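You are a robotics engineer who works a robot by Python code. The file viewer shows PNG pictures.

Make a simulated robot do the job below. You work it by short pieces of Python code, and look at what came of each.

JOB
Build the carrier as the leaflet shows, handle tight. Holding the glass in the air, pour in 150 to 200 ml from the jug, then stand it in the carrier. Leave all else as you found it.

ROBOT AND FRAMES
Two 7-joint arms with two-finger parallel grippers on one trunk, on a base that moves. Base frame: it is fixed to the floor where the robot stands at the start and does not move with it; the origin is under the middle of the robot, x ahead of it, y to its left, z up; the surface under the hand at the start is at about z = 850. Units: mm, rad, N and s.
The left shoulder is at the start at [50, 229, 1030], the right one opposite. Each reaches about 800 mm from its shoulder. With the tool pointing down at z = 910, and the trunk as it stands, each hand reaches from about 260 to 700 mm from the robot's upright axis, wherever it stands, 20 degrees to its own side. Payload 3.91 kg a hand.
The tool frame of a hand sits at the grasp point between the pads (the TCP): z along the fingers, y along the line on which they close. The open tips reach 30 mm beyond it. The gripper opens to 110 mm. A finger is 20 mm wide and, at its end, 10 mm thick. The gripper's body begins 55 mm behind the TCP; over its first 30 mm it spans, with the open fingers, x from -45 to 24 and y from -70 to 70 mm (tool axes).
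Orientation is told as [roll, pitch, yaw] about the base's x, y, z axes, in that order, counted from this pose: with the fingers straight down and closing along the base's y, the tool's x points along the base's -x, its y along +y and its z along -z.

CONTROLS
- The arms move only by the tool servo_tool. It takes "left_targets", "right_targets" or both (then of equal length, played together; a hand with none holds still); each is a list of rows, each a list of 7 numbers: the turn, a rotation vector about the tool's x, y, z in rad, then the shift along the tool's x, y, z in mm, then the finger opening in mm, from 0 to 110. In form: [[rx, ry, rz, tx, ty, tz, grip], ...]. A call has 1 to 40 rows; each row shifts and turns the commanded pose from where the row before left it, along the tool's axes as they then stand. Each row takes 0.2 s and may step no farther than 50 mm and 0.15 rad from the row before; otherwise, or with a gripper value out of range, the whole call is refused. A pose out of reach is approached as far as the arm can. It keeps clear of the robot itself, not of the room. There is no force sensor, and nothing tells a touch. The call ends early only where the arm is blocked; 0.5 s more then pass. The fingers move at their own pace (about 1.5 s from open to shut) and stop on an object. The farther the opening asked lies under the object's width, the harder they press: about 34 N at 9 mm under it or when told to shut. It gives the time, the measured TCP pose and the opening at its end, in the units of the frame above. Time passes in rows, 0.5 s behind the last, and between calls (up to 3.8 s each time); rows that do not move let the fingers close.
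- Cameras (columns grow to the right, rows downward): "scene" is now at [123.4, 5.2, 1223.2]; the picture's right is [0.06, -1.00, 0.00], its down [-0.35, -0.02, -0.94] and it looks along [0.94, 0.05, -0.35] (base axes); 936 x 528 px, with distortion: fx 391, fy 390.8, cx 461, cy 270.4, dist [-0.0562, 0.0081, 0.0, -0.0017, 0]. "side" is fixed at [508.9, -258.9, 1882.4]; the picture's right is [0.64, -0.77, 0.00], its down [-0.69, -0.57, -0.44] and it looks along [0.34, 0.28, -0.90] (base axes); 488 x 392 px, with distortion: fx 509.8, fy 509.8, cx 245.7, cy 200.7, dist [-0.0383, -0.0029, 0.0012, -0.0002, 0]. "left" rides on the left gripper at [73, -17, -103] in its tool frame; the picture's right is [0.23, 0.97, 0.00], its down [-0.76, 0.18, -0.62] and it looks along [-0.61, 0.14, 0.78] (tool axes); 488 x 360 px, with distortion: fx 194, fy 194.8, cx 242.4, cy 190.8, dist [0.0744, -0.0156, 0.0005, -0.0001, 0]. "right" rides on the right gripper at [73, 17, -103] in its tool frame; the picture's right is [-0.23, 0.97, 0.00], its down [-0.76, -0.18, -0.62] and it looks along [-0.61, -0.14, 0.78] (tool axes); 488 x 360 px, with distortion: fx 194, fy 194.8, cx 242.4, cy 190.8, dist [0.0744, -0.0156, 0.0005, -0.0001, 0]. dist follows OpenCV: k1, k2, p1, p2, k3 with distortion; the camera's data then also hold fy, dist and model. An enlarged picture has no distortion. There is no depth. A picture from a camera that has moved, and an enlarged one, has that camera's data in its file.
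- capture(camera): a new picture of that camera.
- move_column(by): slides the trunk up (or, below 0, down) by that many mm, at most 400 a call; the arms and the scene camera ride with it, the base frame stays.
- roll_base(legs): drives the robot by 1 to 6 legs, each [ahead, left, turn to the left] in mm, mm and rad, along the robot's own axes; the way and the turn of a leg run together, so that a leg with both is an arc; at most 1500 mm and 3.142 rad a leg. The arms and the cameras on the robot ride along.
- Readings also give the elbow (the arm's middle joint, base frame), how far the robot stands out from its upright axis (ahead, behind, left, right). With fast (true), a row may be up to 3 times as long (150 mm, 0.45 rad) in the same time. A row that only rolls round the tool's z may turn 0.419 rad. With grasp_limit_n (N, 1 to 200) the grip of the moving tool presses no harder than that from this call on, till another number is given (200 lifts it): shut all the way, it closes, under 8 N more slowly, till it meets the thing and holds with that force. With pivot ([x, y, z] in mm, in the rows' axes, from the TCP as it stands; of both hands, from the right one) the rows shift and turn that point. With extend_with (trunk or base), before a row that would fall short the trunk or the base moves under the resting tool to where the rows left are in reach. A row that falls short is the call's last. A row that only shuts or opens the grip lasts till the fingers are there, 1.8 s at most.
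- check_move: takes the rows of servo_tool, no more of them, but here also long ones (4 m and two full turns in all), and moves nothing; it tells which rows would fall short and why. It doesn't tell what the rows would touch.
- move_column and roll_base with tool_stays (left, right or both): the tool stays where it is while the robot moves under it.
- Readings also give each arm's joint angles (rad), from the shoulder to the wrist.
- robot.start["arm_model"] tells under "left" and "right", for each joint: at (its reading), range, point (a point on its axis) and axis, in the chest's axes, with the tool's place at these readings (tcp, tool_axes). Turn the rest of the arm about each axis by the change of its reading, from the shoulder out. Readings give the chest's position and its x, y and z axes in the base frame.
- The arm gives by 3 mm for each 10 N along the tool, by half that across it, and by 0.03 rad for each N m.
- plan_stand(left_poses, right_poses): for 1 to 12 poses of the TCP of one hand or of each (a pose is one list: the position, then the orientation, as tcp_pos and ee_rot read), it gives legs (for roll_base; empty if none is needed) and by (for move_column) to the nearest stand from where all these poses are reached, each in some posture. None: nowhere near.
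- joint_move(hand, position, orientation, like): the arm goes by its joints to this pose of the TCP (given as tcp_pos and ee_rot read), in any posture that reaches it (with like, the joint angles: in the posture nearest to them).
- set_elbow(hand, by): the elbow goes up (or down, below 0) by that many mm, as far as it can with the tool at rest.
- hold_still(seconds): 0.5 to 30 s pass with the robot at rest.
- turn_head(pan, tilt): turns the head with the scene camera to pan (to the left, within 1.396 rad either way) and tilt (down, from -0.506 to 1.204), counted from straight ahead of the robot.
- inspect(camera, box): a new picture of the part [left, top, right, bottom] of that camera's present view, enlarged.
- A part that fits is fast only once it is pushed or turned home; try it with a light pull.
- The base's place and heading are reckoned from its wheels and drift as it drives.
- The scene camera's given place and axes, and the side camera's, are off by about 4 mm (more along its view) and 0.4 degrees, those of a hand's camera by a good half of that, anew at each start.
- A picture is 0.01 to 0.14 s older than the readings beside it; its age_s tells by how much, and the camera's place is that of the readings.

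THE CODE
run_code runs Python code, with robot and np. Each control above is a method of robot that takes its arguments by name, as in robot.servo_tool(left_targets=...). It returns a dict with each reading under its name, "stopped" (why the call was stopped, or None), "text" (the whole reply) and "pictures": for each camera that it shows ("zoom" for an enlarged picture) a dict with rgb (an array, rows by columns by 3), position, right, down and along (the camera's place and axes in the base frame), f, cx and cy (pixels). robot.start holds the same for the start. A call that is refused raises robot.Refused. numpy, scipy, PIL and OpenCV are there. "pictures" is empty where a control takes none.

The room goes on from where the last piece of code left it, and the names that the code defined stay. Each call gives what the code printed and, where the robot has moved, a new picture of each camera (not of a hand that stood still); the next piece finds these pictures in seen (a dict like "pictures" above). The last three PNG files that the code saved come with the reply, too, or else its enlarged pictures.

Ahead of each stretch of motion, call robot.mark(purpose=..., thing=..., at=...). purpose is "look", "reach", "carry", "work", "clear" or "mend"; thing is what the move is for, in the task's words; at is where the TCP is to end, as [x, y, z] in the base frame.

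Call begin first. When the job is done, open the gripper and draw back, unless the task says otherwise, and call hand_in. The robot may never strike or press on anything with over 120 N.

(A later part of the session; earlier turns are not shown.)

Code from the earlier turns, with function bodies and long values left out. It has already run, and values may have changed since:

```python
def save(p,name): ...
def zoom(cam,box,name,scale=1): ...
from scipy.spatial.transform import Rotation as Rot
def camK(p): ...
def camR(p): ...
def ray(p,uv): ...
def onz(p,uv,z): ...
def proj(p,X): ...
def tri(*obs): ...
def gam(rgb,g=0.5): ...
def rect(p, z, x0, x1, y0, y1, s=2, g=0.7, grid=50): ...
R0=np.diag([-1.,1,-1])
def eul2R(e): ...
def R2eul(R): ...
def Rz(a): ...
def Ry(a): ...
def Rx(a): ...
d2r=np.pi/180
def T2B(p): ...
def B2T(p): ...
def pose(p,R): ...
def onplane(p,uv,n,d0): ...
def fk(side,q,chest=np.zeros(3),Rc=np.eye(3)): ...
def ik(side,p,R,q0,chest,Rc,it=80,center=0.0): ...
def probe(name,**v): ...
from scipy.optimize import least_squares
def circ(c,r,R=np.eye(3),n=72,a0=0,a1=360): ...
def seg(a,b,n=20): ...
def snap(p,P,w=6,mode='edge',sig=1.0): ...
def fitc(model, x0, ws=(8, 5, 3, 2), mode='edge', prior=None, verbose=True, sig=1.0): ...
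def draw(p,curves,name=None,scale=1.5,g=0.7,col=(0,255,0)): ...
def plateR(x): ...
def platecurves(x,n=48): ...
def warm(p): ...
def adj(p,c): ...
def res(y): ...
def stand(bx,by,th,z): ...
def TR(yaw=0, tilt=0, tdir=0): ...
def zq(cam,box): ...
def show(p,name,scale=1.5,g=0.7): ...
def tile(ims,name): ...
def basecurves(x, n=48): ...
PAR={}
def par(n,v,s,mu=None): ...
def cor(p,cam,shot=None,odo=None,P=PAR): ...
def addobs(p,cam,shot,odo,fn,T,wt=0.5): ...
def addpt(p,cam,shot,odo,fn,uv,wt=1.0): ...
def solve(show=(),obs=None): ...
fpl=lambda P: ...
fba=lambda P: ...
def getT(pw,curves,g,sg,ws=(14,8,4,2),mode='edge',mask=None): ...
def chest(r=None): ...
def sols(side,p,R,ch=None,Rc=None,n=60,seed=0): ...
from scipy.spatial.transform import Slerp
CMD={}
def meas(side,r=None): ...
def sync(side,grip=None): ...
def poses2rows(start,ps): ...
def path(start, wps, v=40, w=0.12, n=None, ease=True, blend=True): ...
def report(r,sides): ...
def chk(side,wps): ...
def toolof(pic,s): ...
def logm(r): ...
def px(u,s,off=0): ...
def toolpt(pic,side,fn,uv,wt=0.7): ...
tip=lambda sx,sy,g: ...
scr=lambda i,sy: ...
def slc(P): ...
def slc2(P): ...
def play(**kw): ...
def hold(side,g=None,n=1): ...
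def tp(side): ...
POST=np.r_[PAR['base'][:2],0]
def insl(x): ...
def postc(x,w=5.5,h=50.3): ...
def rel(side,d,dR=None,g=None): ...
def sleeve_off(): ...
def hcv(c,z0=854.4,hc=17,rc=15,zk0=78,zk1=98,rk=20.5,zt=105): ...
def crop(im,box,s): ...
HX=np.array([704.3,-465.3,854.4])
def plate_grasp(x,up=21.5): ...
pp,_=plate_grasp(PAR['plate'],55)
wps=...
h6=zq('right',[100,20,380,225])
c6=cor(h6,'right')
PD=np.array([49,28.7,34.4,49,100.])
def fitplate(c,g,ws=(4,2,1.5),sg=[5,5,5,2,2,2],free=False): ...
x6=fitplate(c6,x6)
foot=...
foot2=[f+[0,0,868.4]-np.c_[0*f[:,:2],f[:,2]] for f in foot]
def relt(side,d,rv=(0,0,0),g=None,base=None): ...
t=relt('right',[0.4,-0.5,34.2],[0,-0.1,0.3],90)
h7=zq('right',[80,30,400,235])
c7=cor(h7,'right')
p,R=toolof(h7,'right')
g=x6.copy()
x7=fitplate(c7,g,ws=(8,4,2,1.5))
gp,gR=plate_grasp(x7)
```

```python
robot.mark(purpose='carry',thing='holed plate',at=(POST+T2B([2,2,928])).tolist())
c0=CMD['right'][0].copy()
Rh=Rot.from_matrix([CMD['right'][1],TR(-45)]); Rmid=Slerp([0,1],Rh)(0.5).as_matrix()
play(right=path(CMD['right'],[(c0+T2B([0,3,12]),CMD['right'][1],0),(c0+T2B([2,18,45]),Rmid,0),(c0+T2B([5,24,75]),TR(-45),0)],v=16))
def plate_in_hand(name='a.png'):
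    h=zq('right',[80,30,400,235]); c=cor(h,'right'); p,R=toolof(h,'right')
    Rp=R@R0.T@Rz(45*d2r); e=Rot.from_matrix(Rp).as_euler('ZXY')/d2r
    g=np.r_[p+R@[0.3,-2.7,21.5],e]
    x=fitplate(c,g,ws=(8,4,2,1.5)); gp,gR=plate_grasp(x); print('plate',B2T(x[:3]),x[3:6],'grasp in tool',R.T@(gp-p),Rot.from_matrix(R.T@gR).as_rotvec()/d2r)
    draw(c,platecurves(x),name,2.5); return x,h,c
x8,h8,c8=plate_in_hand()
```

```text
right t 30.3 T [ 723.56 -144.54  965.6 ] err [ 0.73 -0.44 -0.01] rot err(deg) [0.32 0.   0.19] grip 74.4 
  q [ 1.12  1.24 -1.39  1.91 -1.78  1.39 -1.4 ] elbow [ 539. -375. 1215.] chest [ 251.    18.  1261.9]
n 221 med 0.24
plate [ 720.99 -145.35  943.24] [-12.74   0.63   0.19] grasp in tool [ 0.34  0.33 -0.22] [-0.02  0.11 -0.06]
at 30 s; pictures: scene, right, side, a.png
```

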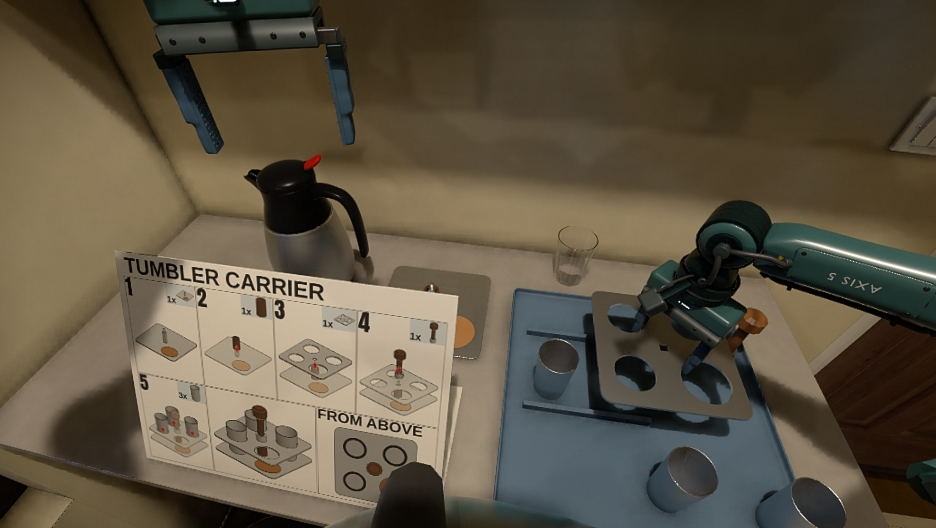

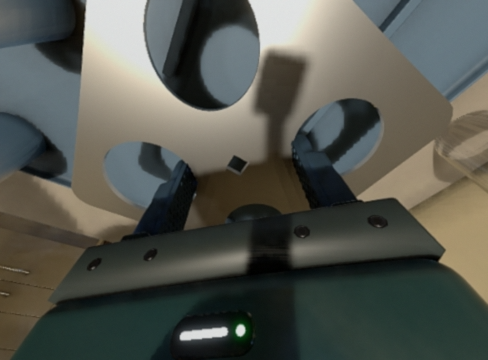

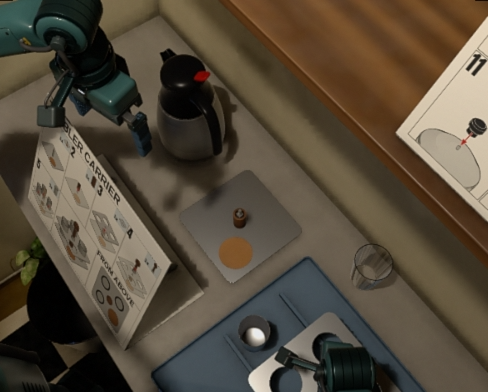

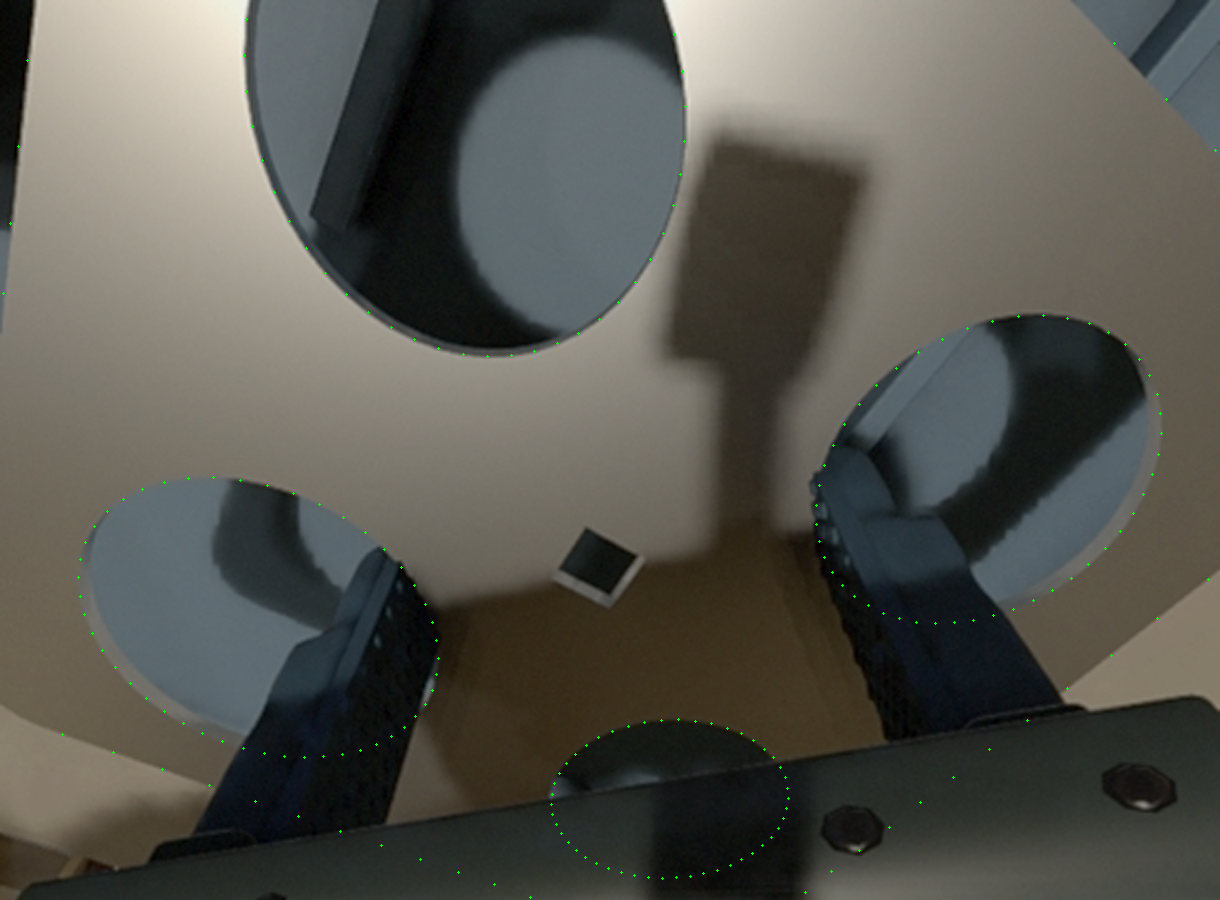

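```python
POST=np.r_[T2B([814.45,223.4,0])]
Rw=Rz(-0.2*d2r)@TR(-45)
tg=POST+T2B([2.1,1.8,954.5])
play(right=path(CMD['right'],[(T2B([728,-135,990]),Rw,0),(T2B([752,-75,1001]),Rw,0),(T2B([784,20,1001]),Rw,0),(T2B([808,150,992]),Rw,0),(tg+T2B([-1,-10,16]),Rw,0),(tg,Rw,0)],v=32))
x9,h9,c9=plate_in_hand()
def studc(b): return [circ(np.array(b[:3])+[0,0,64.3],3,n=30),circ(np.array(b[:3])+[0,0,63.2],4,n=30)]
bz=np.r_[POST+[0,0,855.9],-13.02,49.2,36,100]
draw(c9,basecurves(bz),'a.png',2.5)
h9z=zq('right',[196,132,278,193]); c9z=cor(h9z,'right'); draw(c9z,studc(bz)+postc(bz),'b.png',2.5)
k9=zq('side',[160,150,320,300]); draw(cor(k9,'side',None,'odo0'),basecurves(bz)+platecurves(x9),'c.png',2.5);
```

```text
right t 34.0 T [817.23 225.   952.4 ] err [ 0.68 -0.2  -2.1 ] rot err(deg) [-0.08  0.08 -0.13] grip 74.4 
  q [ 1.32 -0.08 -1.45  0.58 -1.83  1.45 -1.4 ] elbow [ 627.   -3. 1186.] chest [ 250.8   18.  1258.1]
n 225 med 0.32
plate [815.37 224.05 931.71] [-13.19  -0.05  -0.28] grasp in tool [ 0.5   0.07 -0.08] [-0.11 -0.11 -0.12]
at 34 s; pictures: scene, right, side, a.png, b.png, c.png
```

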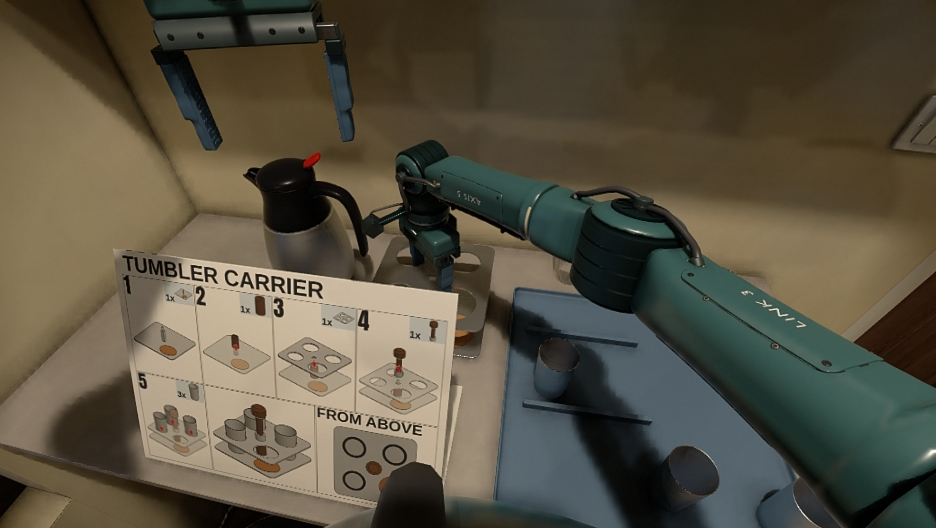

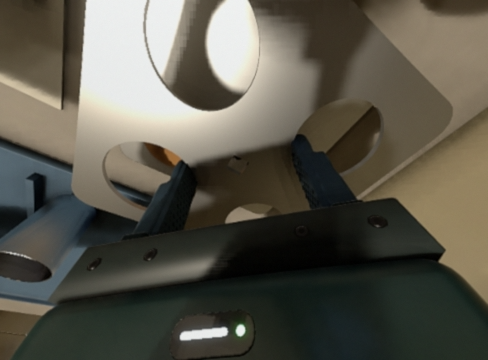

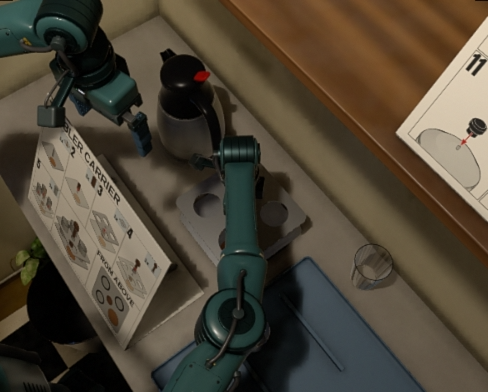

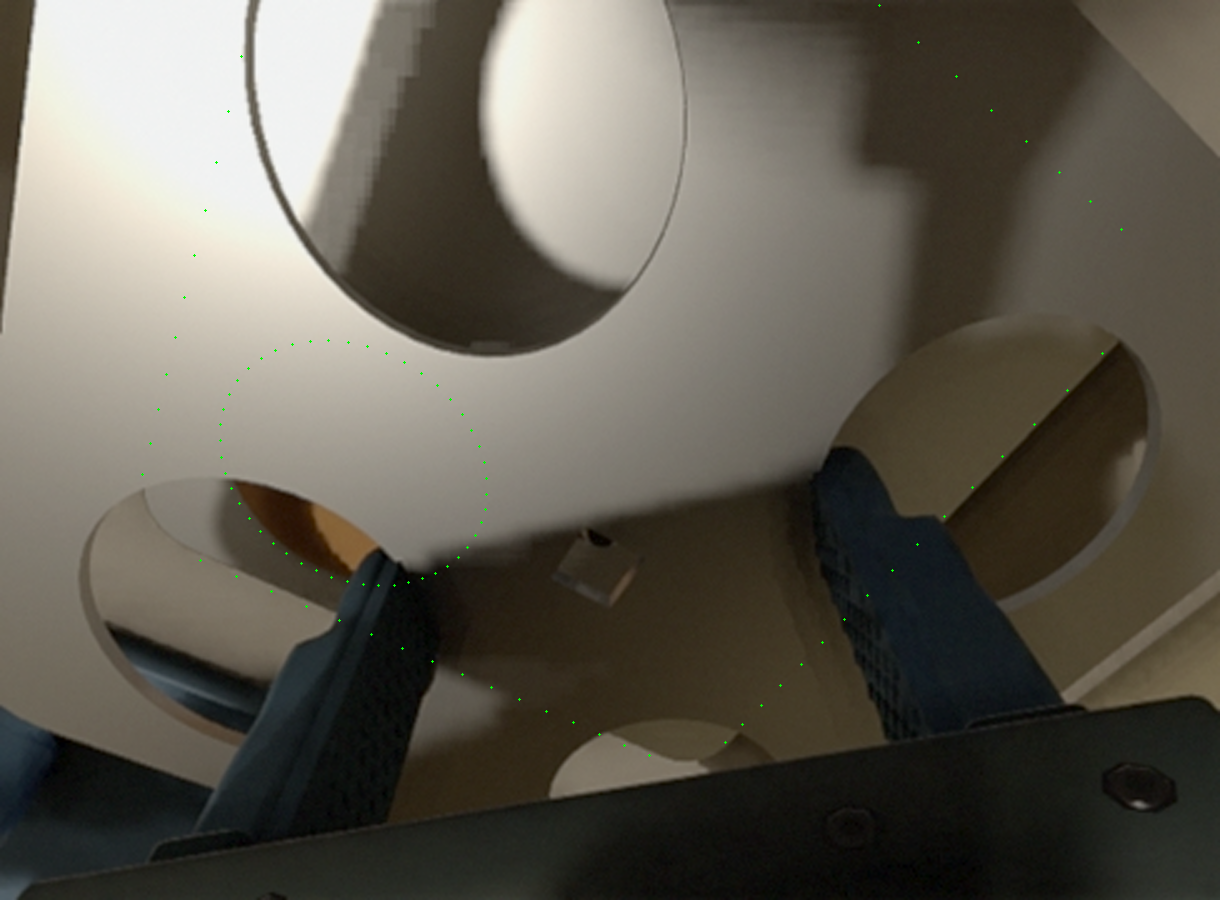

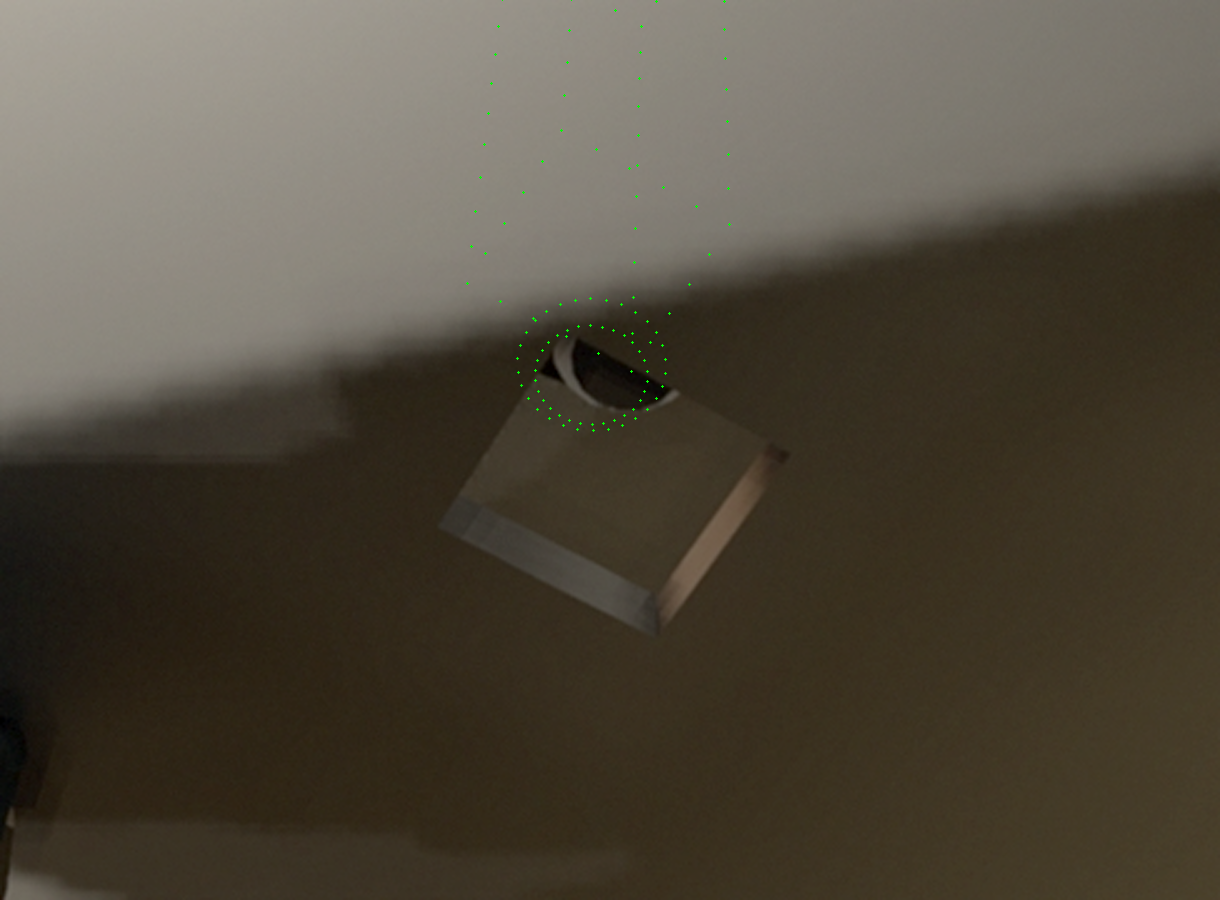

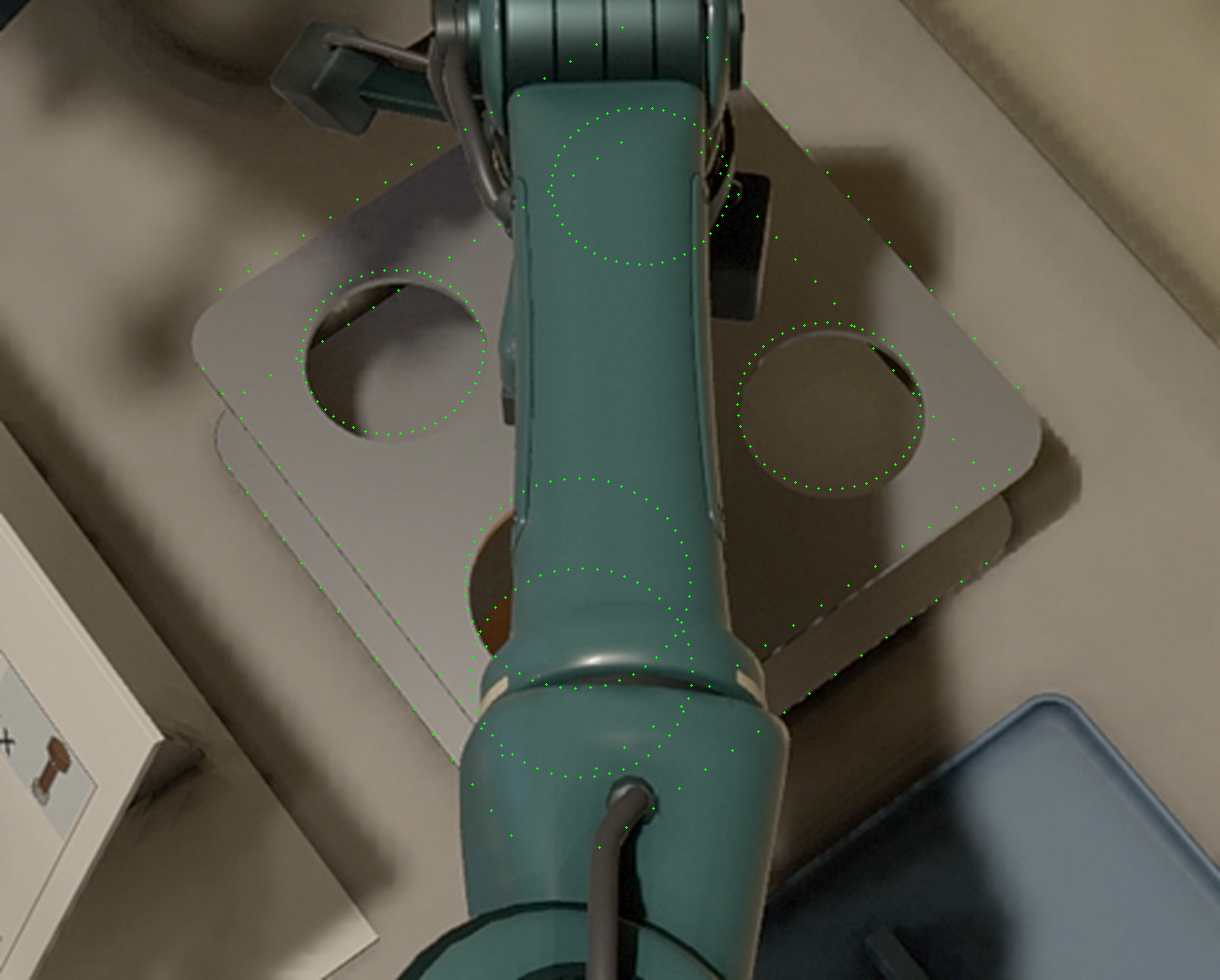

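```python
def fitpts(model,x0,data,prior=None):
    # data: list of (picture,index of curve,[pixels]); distance from pixels to the projected curves
    def res(x):
        C=model(x); o=[]
        for p,i,U in data:
            uv=proj(p,C[i]); 
            for u in np.atleast_2d(U):
                a,b=uv[:-1],uv[1:]; d=b-a; t=np.clip(((u-a)*d).sum(1)/(d*d).sum(1),0,1); k=np.linalg.norm(a+t[:,None]*d-u,axis=1).argmin()
                o.append((d[k,0]*(u-a[k])[1]-d[k,1]*(u-a[k])[0])/np.linalg.norm(d[k]))
        return np.r_[o,prior(x) if prior else []]
    s=least_squares(res,x0,x_scale='jac'); print('rms',np.sqrt((s.fun**2).mean()).round(2)); return s.x
def bm(x):
    b=np.r_[x,49.2,36,100]; return basecurves(b,n=120)+[circ(np.array(b[:3])+[0,0,64.3],3,n=60)]
# curves: 0 cork,1 back(+x),2 left,3 front,4 right(-y),5 stud top
data=[(c9,0,px([(238,485),(262,522),(300,551),(345,570)],2.5)),(c9,1,px([(1117,342),(1030,434),(950,521)],2.5)),(c9,4,px([(215,562),(330,611),(620,735),(660,753)],2.5)),(c9z,5,px([(575,345),(574,368),(590,396),(620,409),(655,405)],2.5))]
xb9=fitpts(bm,bz[:4],data,prior=lambda x:[(x[2]-855.9)/1.5,(x[3]+13.02)/0.2]); print(B2T(xb9[:3]),xb9[3],'plate-base',B2T(x9[:3]-xb9[:3]),x9[3]-xb9[3])
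ck9=cor(k9,'side',None,'odo0')
xp=fitc(lambda x:[(ck9,cc) for i,cc in enumerate(platecurves(np.r_[x,x9[4:]])) if i in(1,2,4,5,6,7)],x9[:4]+[-1,-2,0,0],ws=(5,3,2),prior=lambda x:[(x[2]-x9[2]+0.5)/0.5]); print('side: plate',B2T(xp[:3]),xp[3])
xq=fitc(lambda x:[(ck9,cc) for i,cc in enumerate(basecurves(np.r_[x,bz[4:]])) if i in(3,4)],bz[:4],ws=(3,2),prior=lambda x:[(x[2]-855.9)/0.2]); print('side: base',B2T(xq[:3]),xq[3])
sq=lambda x,w,dz=0:[x[:3]+plateR(x)@[a*w,b*w,dz] for a,b in [(1,1),(1,-1),(-1,-1),(-1,1)]]
print('square corners',[plateR(x9).T@(onplane(c9z,px(u,2.5),plateR(x9)[:,2],plateR(x9)[:,2]@x9[:3])-x9[:3]) for u in [(568,335),(790,454),(660,636),(438,525)]])
draw(c9,bm(xb9),'a.png',2.5); draw(c9z,bm(xb9),'b.png',2);
```

```text
rms 0.88
[815.92 224.94 855.27] -13.050039979492565 plate-base [-0.54 -0.89 76.44] -0.1402762940972977
n 145 med 0.41
side: plate [815.22 221.85 929.18] -13.198053952845845
n 24 med 0.17
side: base [814.8  223.18 855.9 ] -12.872913899811104
square corners [array([-6.01,  6.42,  0.  ]), array([6.76, 6.48, 0.  ]), array([ 6.91, -6.31,  0.  ]), array([-6.23, -6.41,  0.  ])]
at 34 s; pictures: a.png, b.png
```

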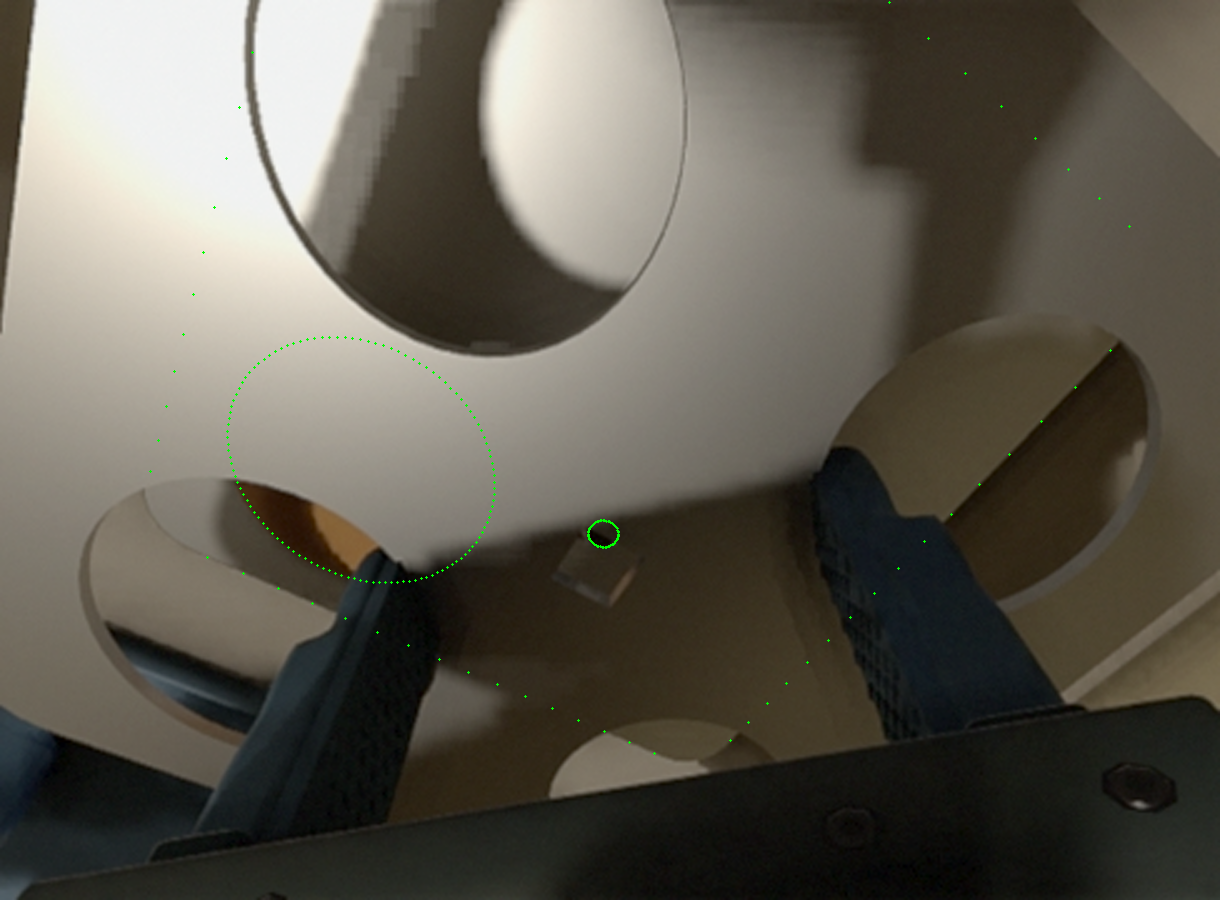

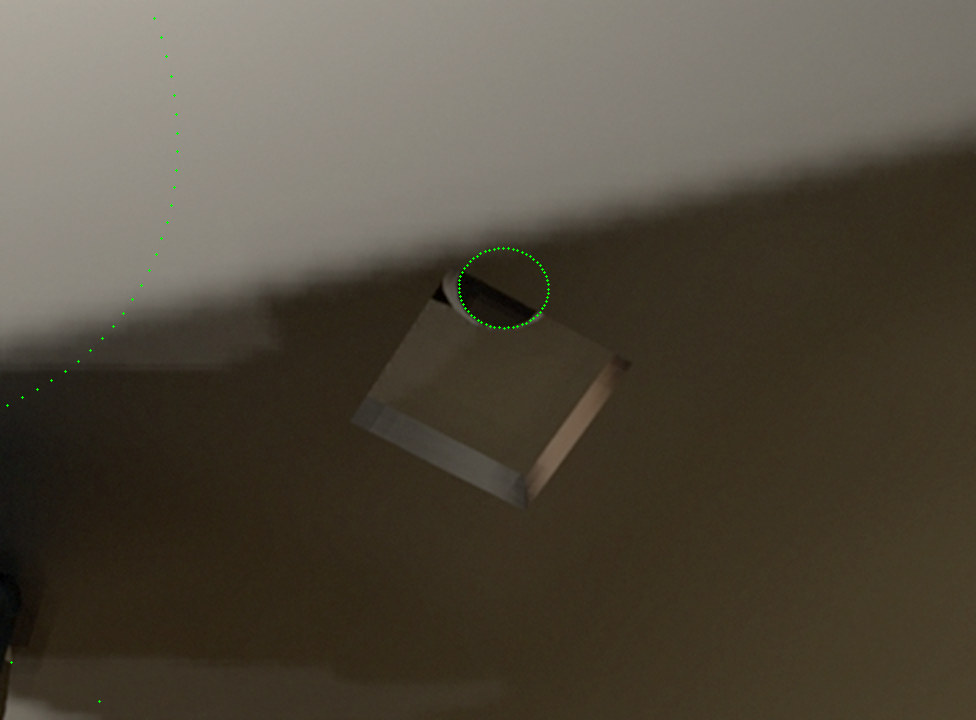

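```python
play(right=path(CMD['right'],[rel('right',[0,1.0,-5],Rz(0.15*d2r)),rel('right',[0,1.0,-19.5],Rz(0.15*d2r))],v=6))
x10,h10,c10=plate_in_hand()
b10=np.r_[x10[:2]+T2B([0.3,0,0])[:2],x10[2]-57,-13.05]
draw(c10,bm(b10),'a.png',2.5)
h10z=zq('right',[196,132,278,193]); c10z=cor(h10z,'right'); draw(c10z,bm(b10)[5:]+postc(b10),'b.png',2.5,0.5);
```

```text
right t 35.3 T [816.71 225.91 936.5 ] err [ 0.16 -0.29  1.5 ] rot err(deg) [-0.08  0.08 -0.28] grip 74.4 
  q [ 1.3  -0.11 -1.46  0.51 -1.83  1.41 -1.44] elbow [ 618.    4. 1181.] chest [ 250.8   18.1 1258.1]
n 187 med 0.24
plate [813.91 223.89 914.37] [-13.23  -0.21   0.17] grasp in tool [ 0.22 -0.01  0.47] [ 0.18 -0.02 -0.01]
at 35 s; pictures: scene, right, side, a.png, b.png
```

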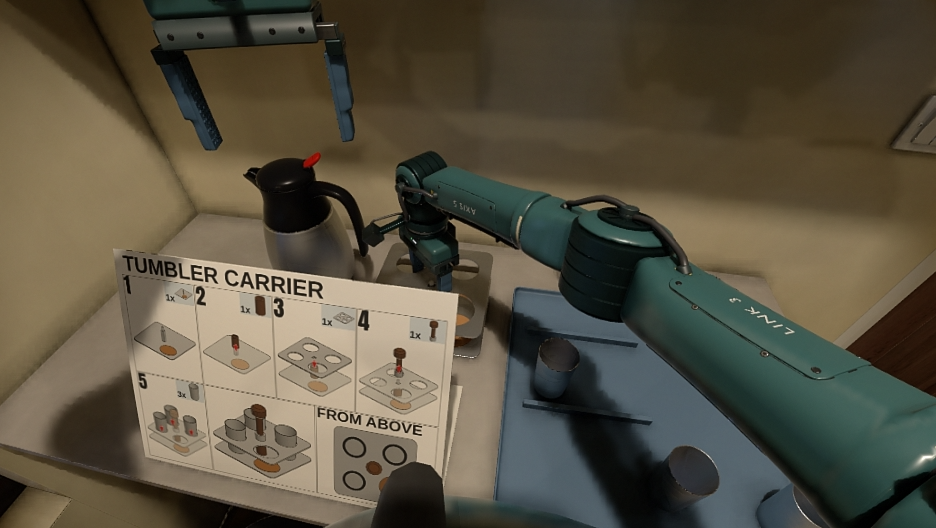

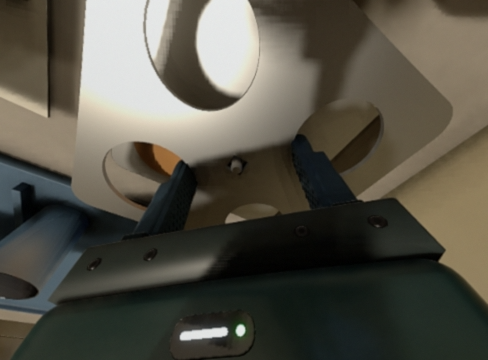

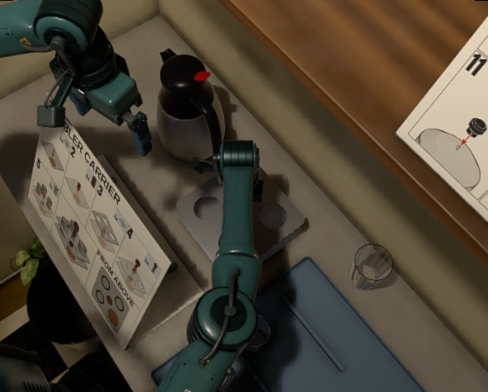

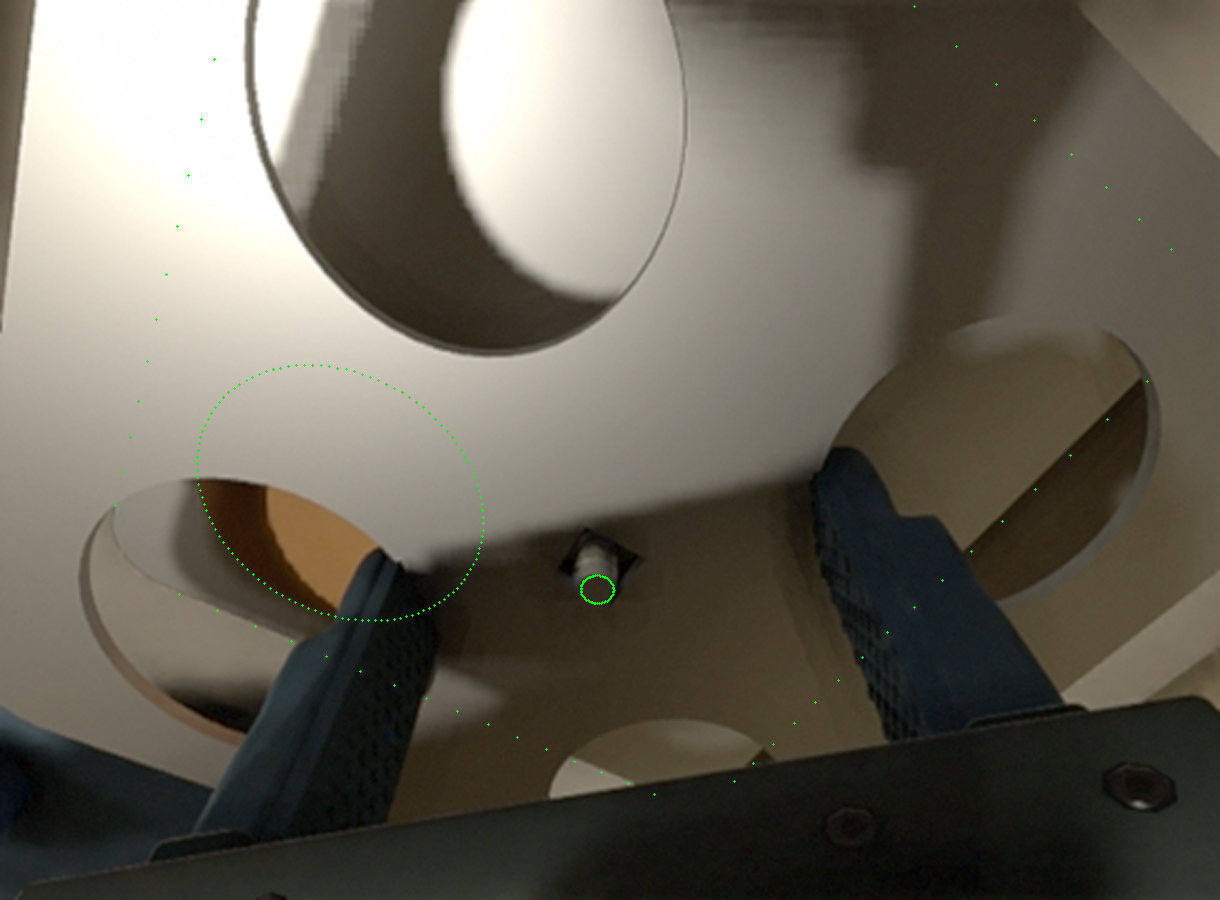

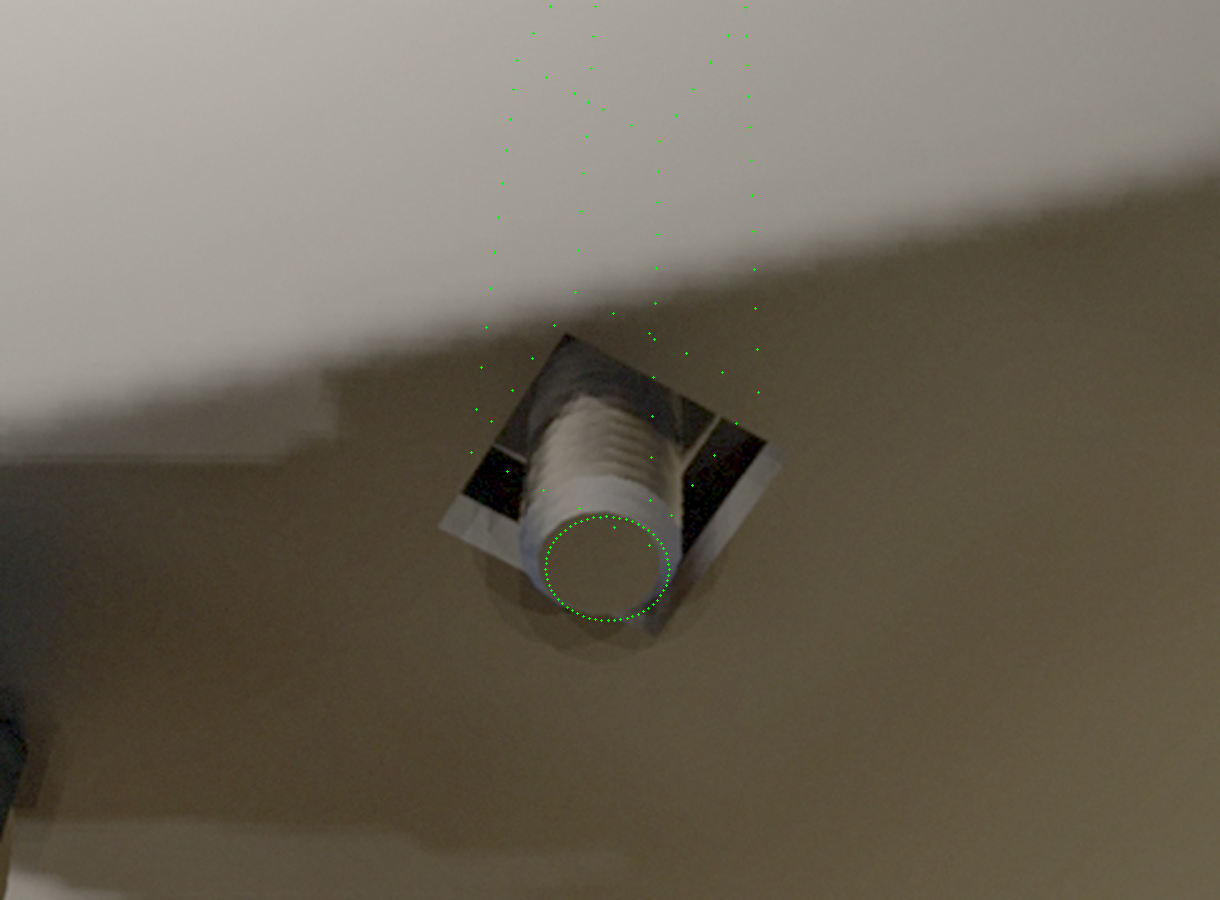

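```python
play(right=path(CMD['right'],[rel('right',[-0.15,-0.15,-10])],v=3))
x11,h11,c11=plate_in_hand()
b11=np.r_[x11[:2]+T2B([0.3,0,0])[:2],x11[2]-50.2,-13.05]
draw(c11,bm(b11),'a.png',2.5)
h11z=zq('right',[196,140,278,201]); c11z=cor(h11z,'right'); draw(c11z,bm(b11)[5:]+postc(b11),'b.png',2.5,0.5);
```

```text
right t 36.3 T [816.44 226.67 928.  ] err [0.04 0.62 3.  ] rot err(deg) [-0.08  0.08 -0.28] grip 74.4 
  q [ 1.29 -0.12 -1.46  0.48 -1.83  1.39 -1.45] elbow [ 619.    8. 1177.] chest [ 250.4   18.2 1258.2]
n 226 med 0.24
plate [814.41 223.93 905.93] [-13.05  -0.17  -0.25] grasp in tool [ 0.59  0.15 -0.15] [-0.11 -0.25 -0.19]
at 36 s; pictures: scene, right, side, a.png, b.png
```

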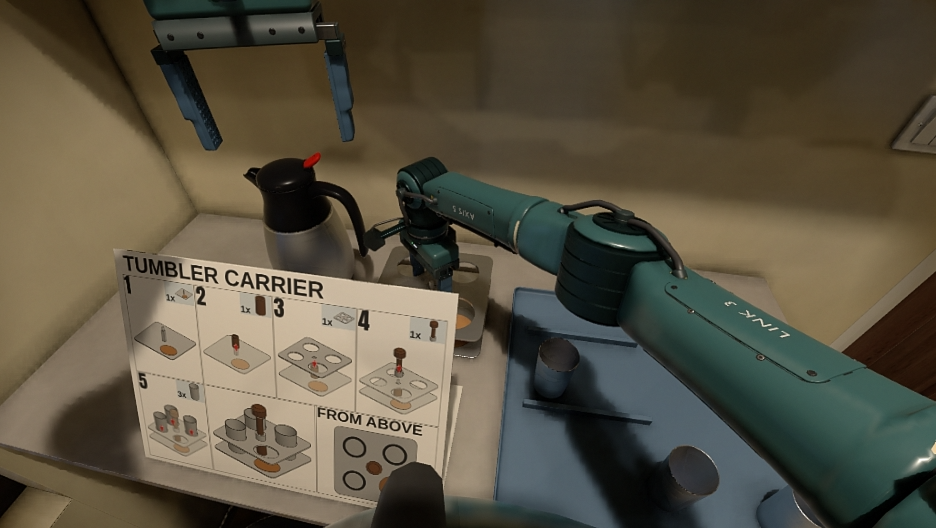

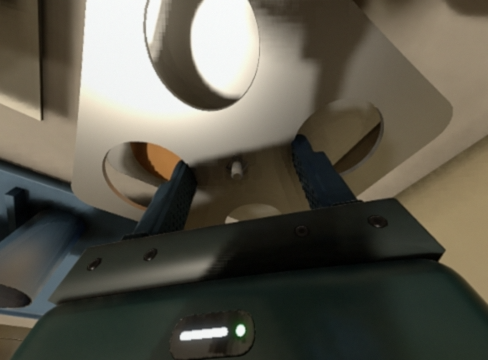

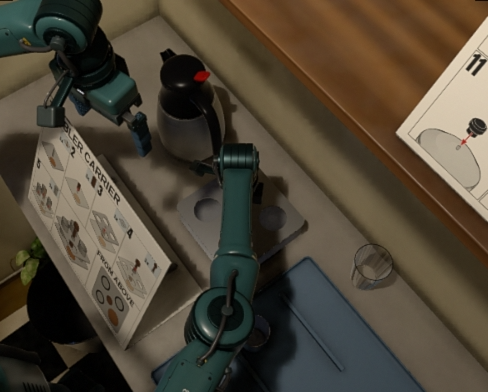

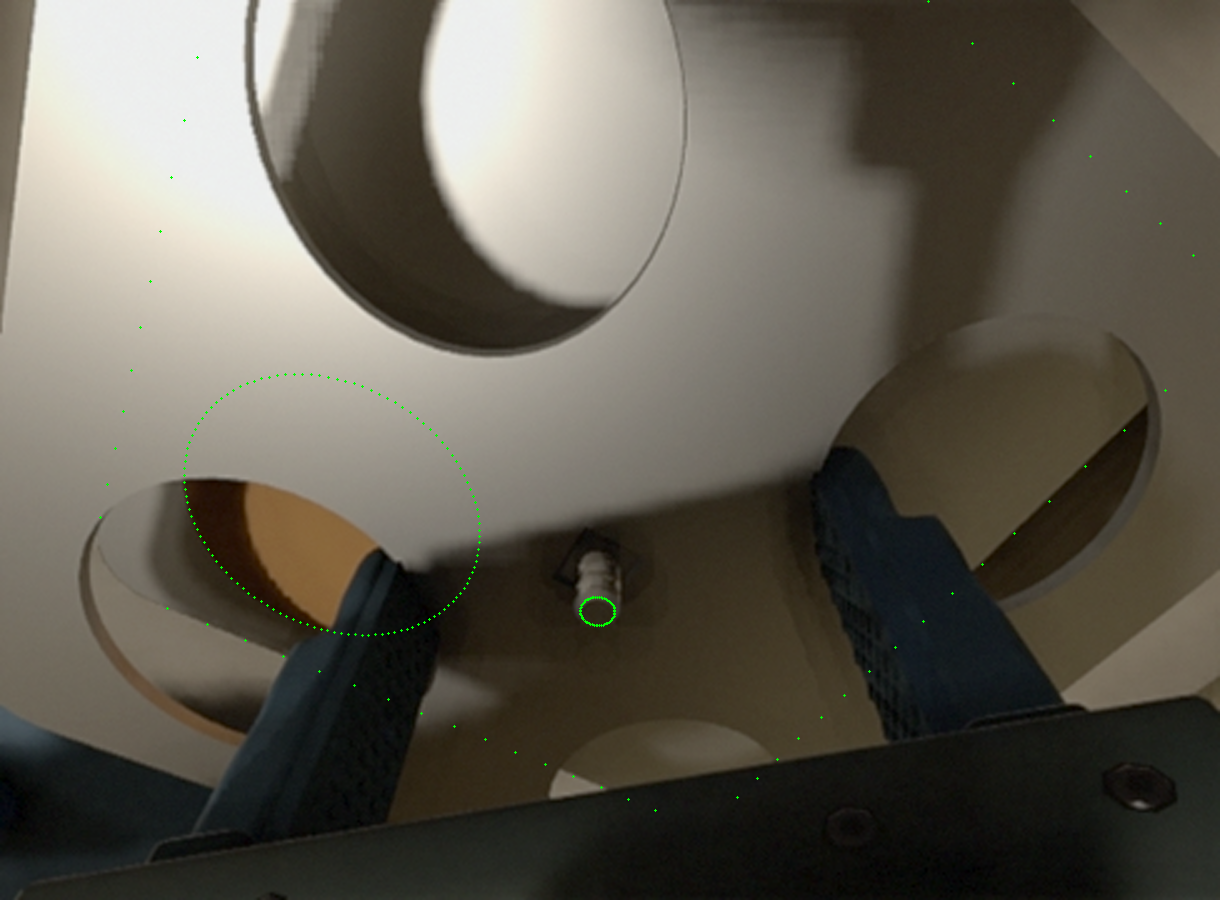

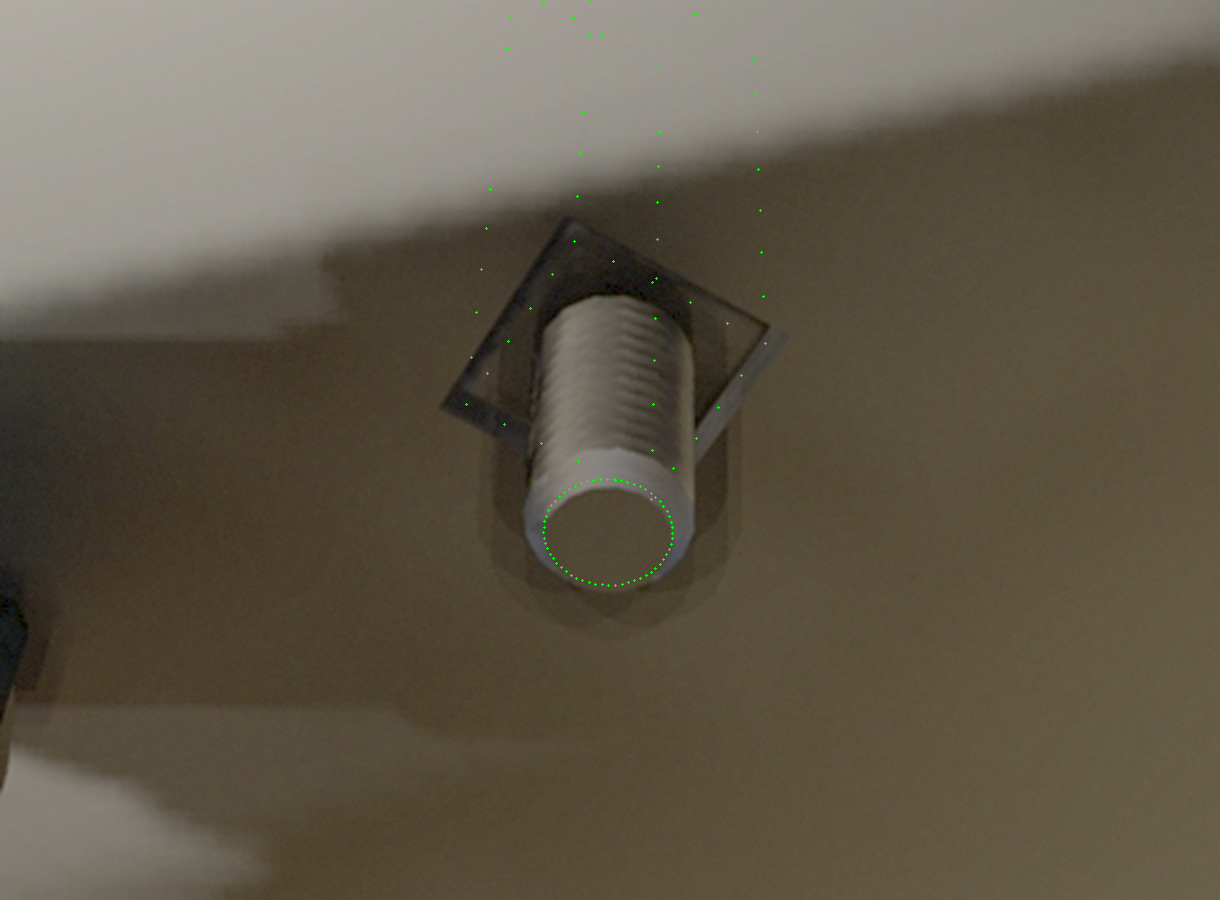

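```python
robot.mark(purpose='clear',thing='holed plate',at=(CMD['right'][0]+[0,0,45]).tolist())
play(right=[rel('right',[0,0,1.2]),rel('right',[0,0,1.2],g=88)],quiet=True)
HG=np.array([HX[0],HX[1],956.])
robot.mark(purpose='reach',thing='handle',at=HG.tolist())
c0=CMD['right'][0].copy()
wps=[(c0+[0,0,30],CMD['right'][1],88),(c0+T2B([-3,-25,70]),TR(-44),85),(T2B([790,20,1030]),TR(-36),75),(T2B([785,-200,1040]),TR(-24),66),(HG+[0,0,58],TR(-20),62)]
ps=path(CMD['right'],wps[:1],v=14,ease=False)+path(wps[0],wps[1:],v=46)
play(right=ps)
h12=zq('right',[185,100,305,190]); c12=cor(h12,'right')
def hcv(c,R=np.eye(3),n=40): return [circ(np.array(c)+R@[0,0,z],r,R,n=n) for z,r in [(0,14.5),(19,14.5),(84,20),(103,20),(109,13)]]
draw(c12,hcv(HX),'a.png',2.5)
k12=zq('side',[160,150,320,300]); ck=cor(k12,'side',None,'odo0'); xpl=fitplate(ck,np.r_[POST[:2],906,-13,0,0],sg=[5,5,.5,2,.5,.5]); print('plate',B2T(xpl[:3]),xpl[3:6]); draw(ck,platecurves(xpl),'b.png',2);
```

```text
right t 41.1 T [ 790.1  -294.51 1012.9 ] err [-0.82  0.43 -1.1 ] rot err(deg) [ 0.16 -0.06  0.11] grip 62.2 
  q [ 1.23  1.38 -1.34  1.52 -1.63  1.46 -2.37] elbow [ 515. -399. 1236.] chest [ 250.4   18.1 1258.1]
n 309 med 0.33
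plate [814.6  222.6  905.95] [-13.02   0.26   0.39]
at 41 s; pictures: scene, right, side, a.png, b.png
```

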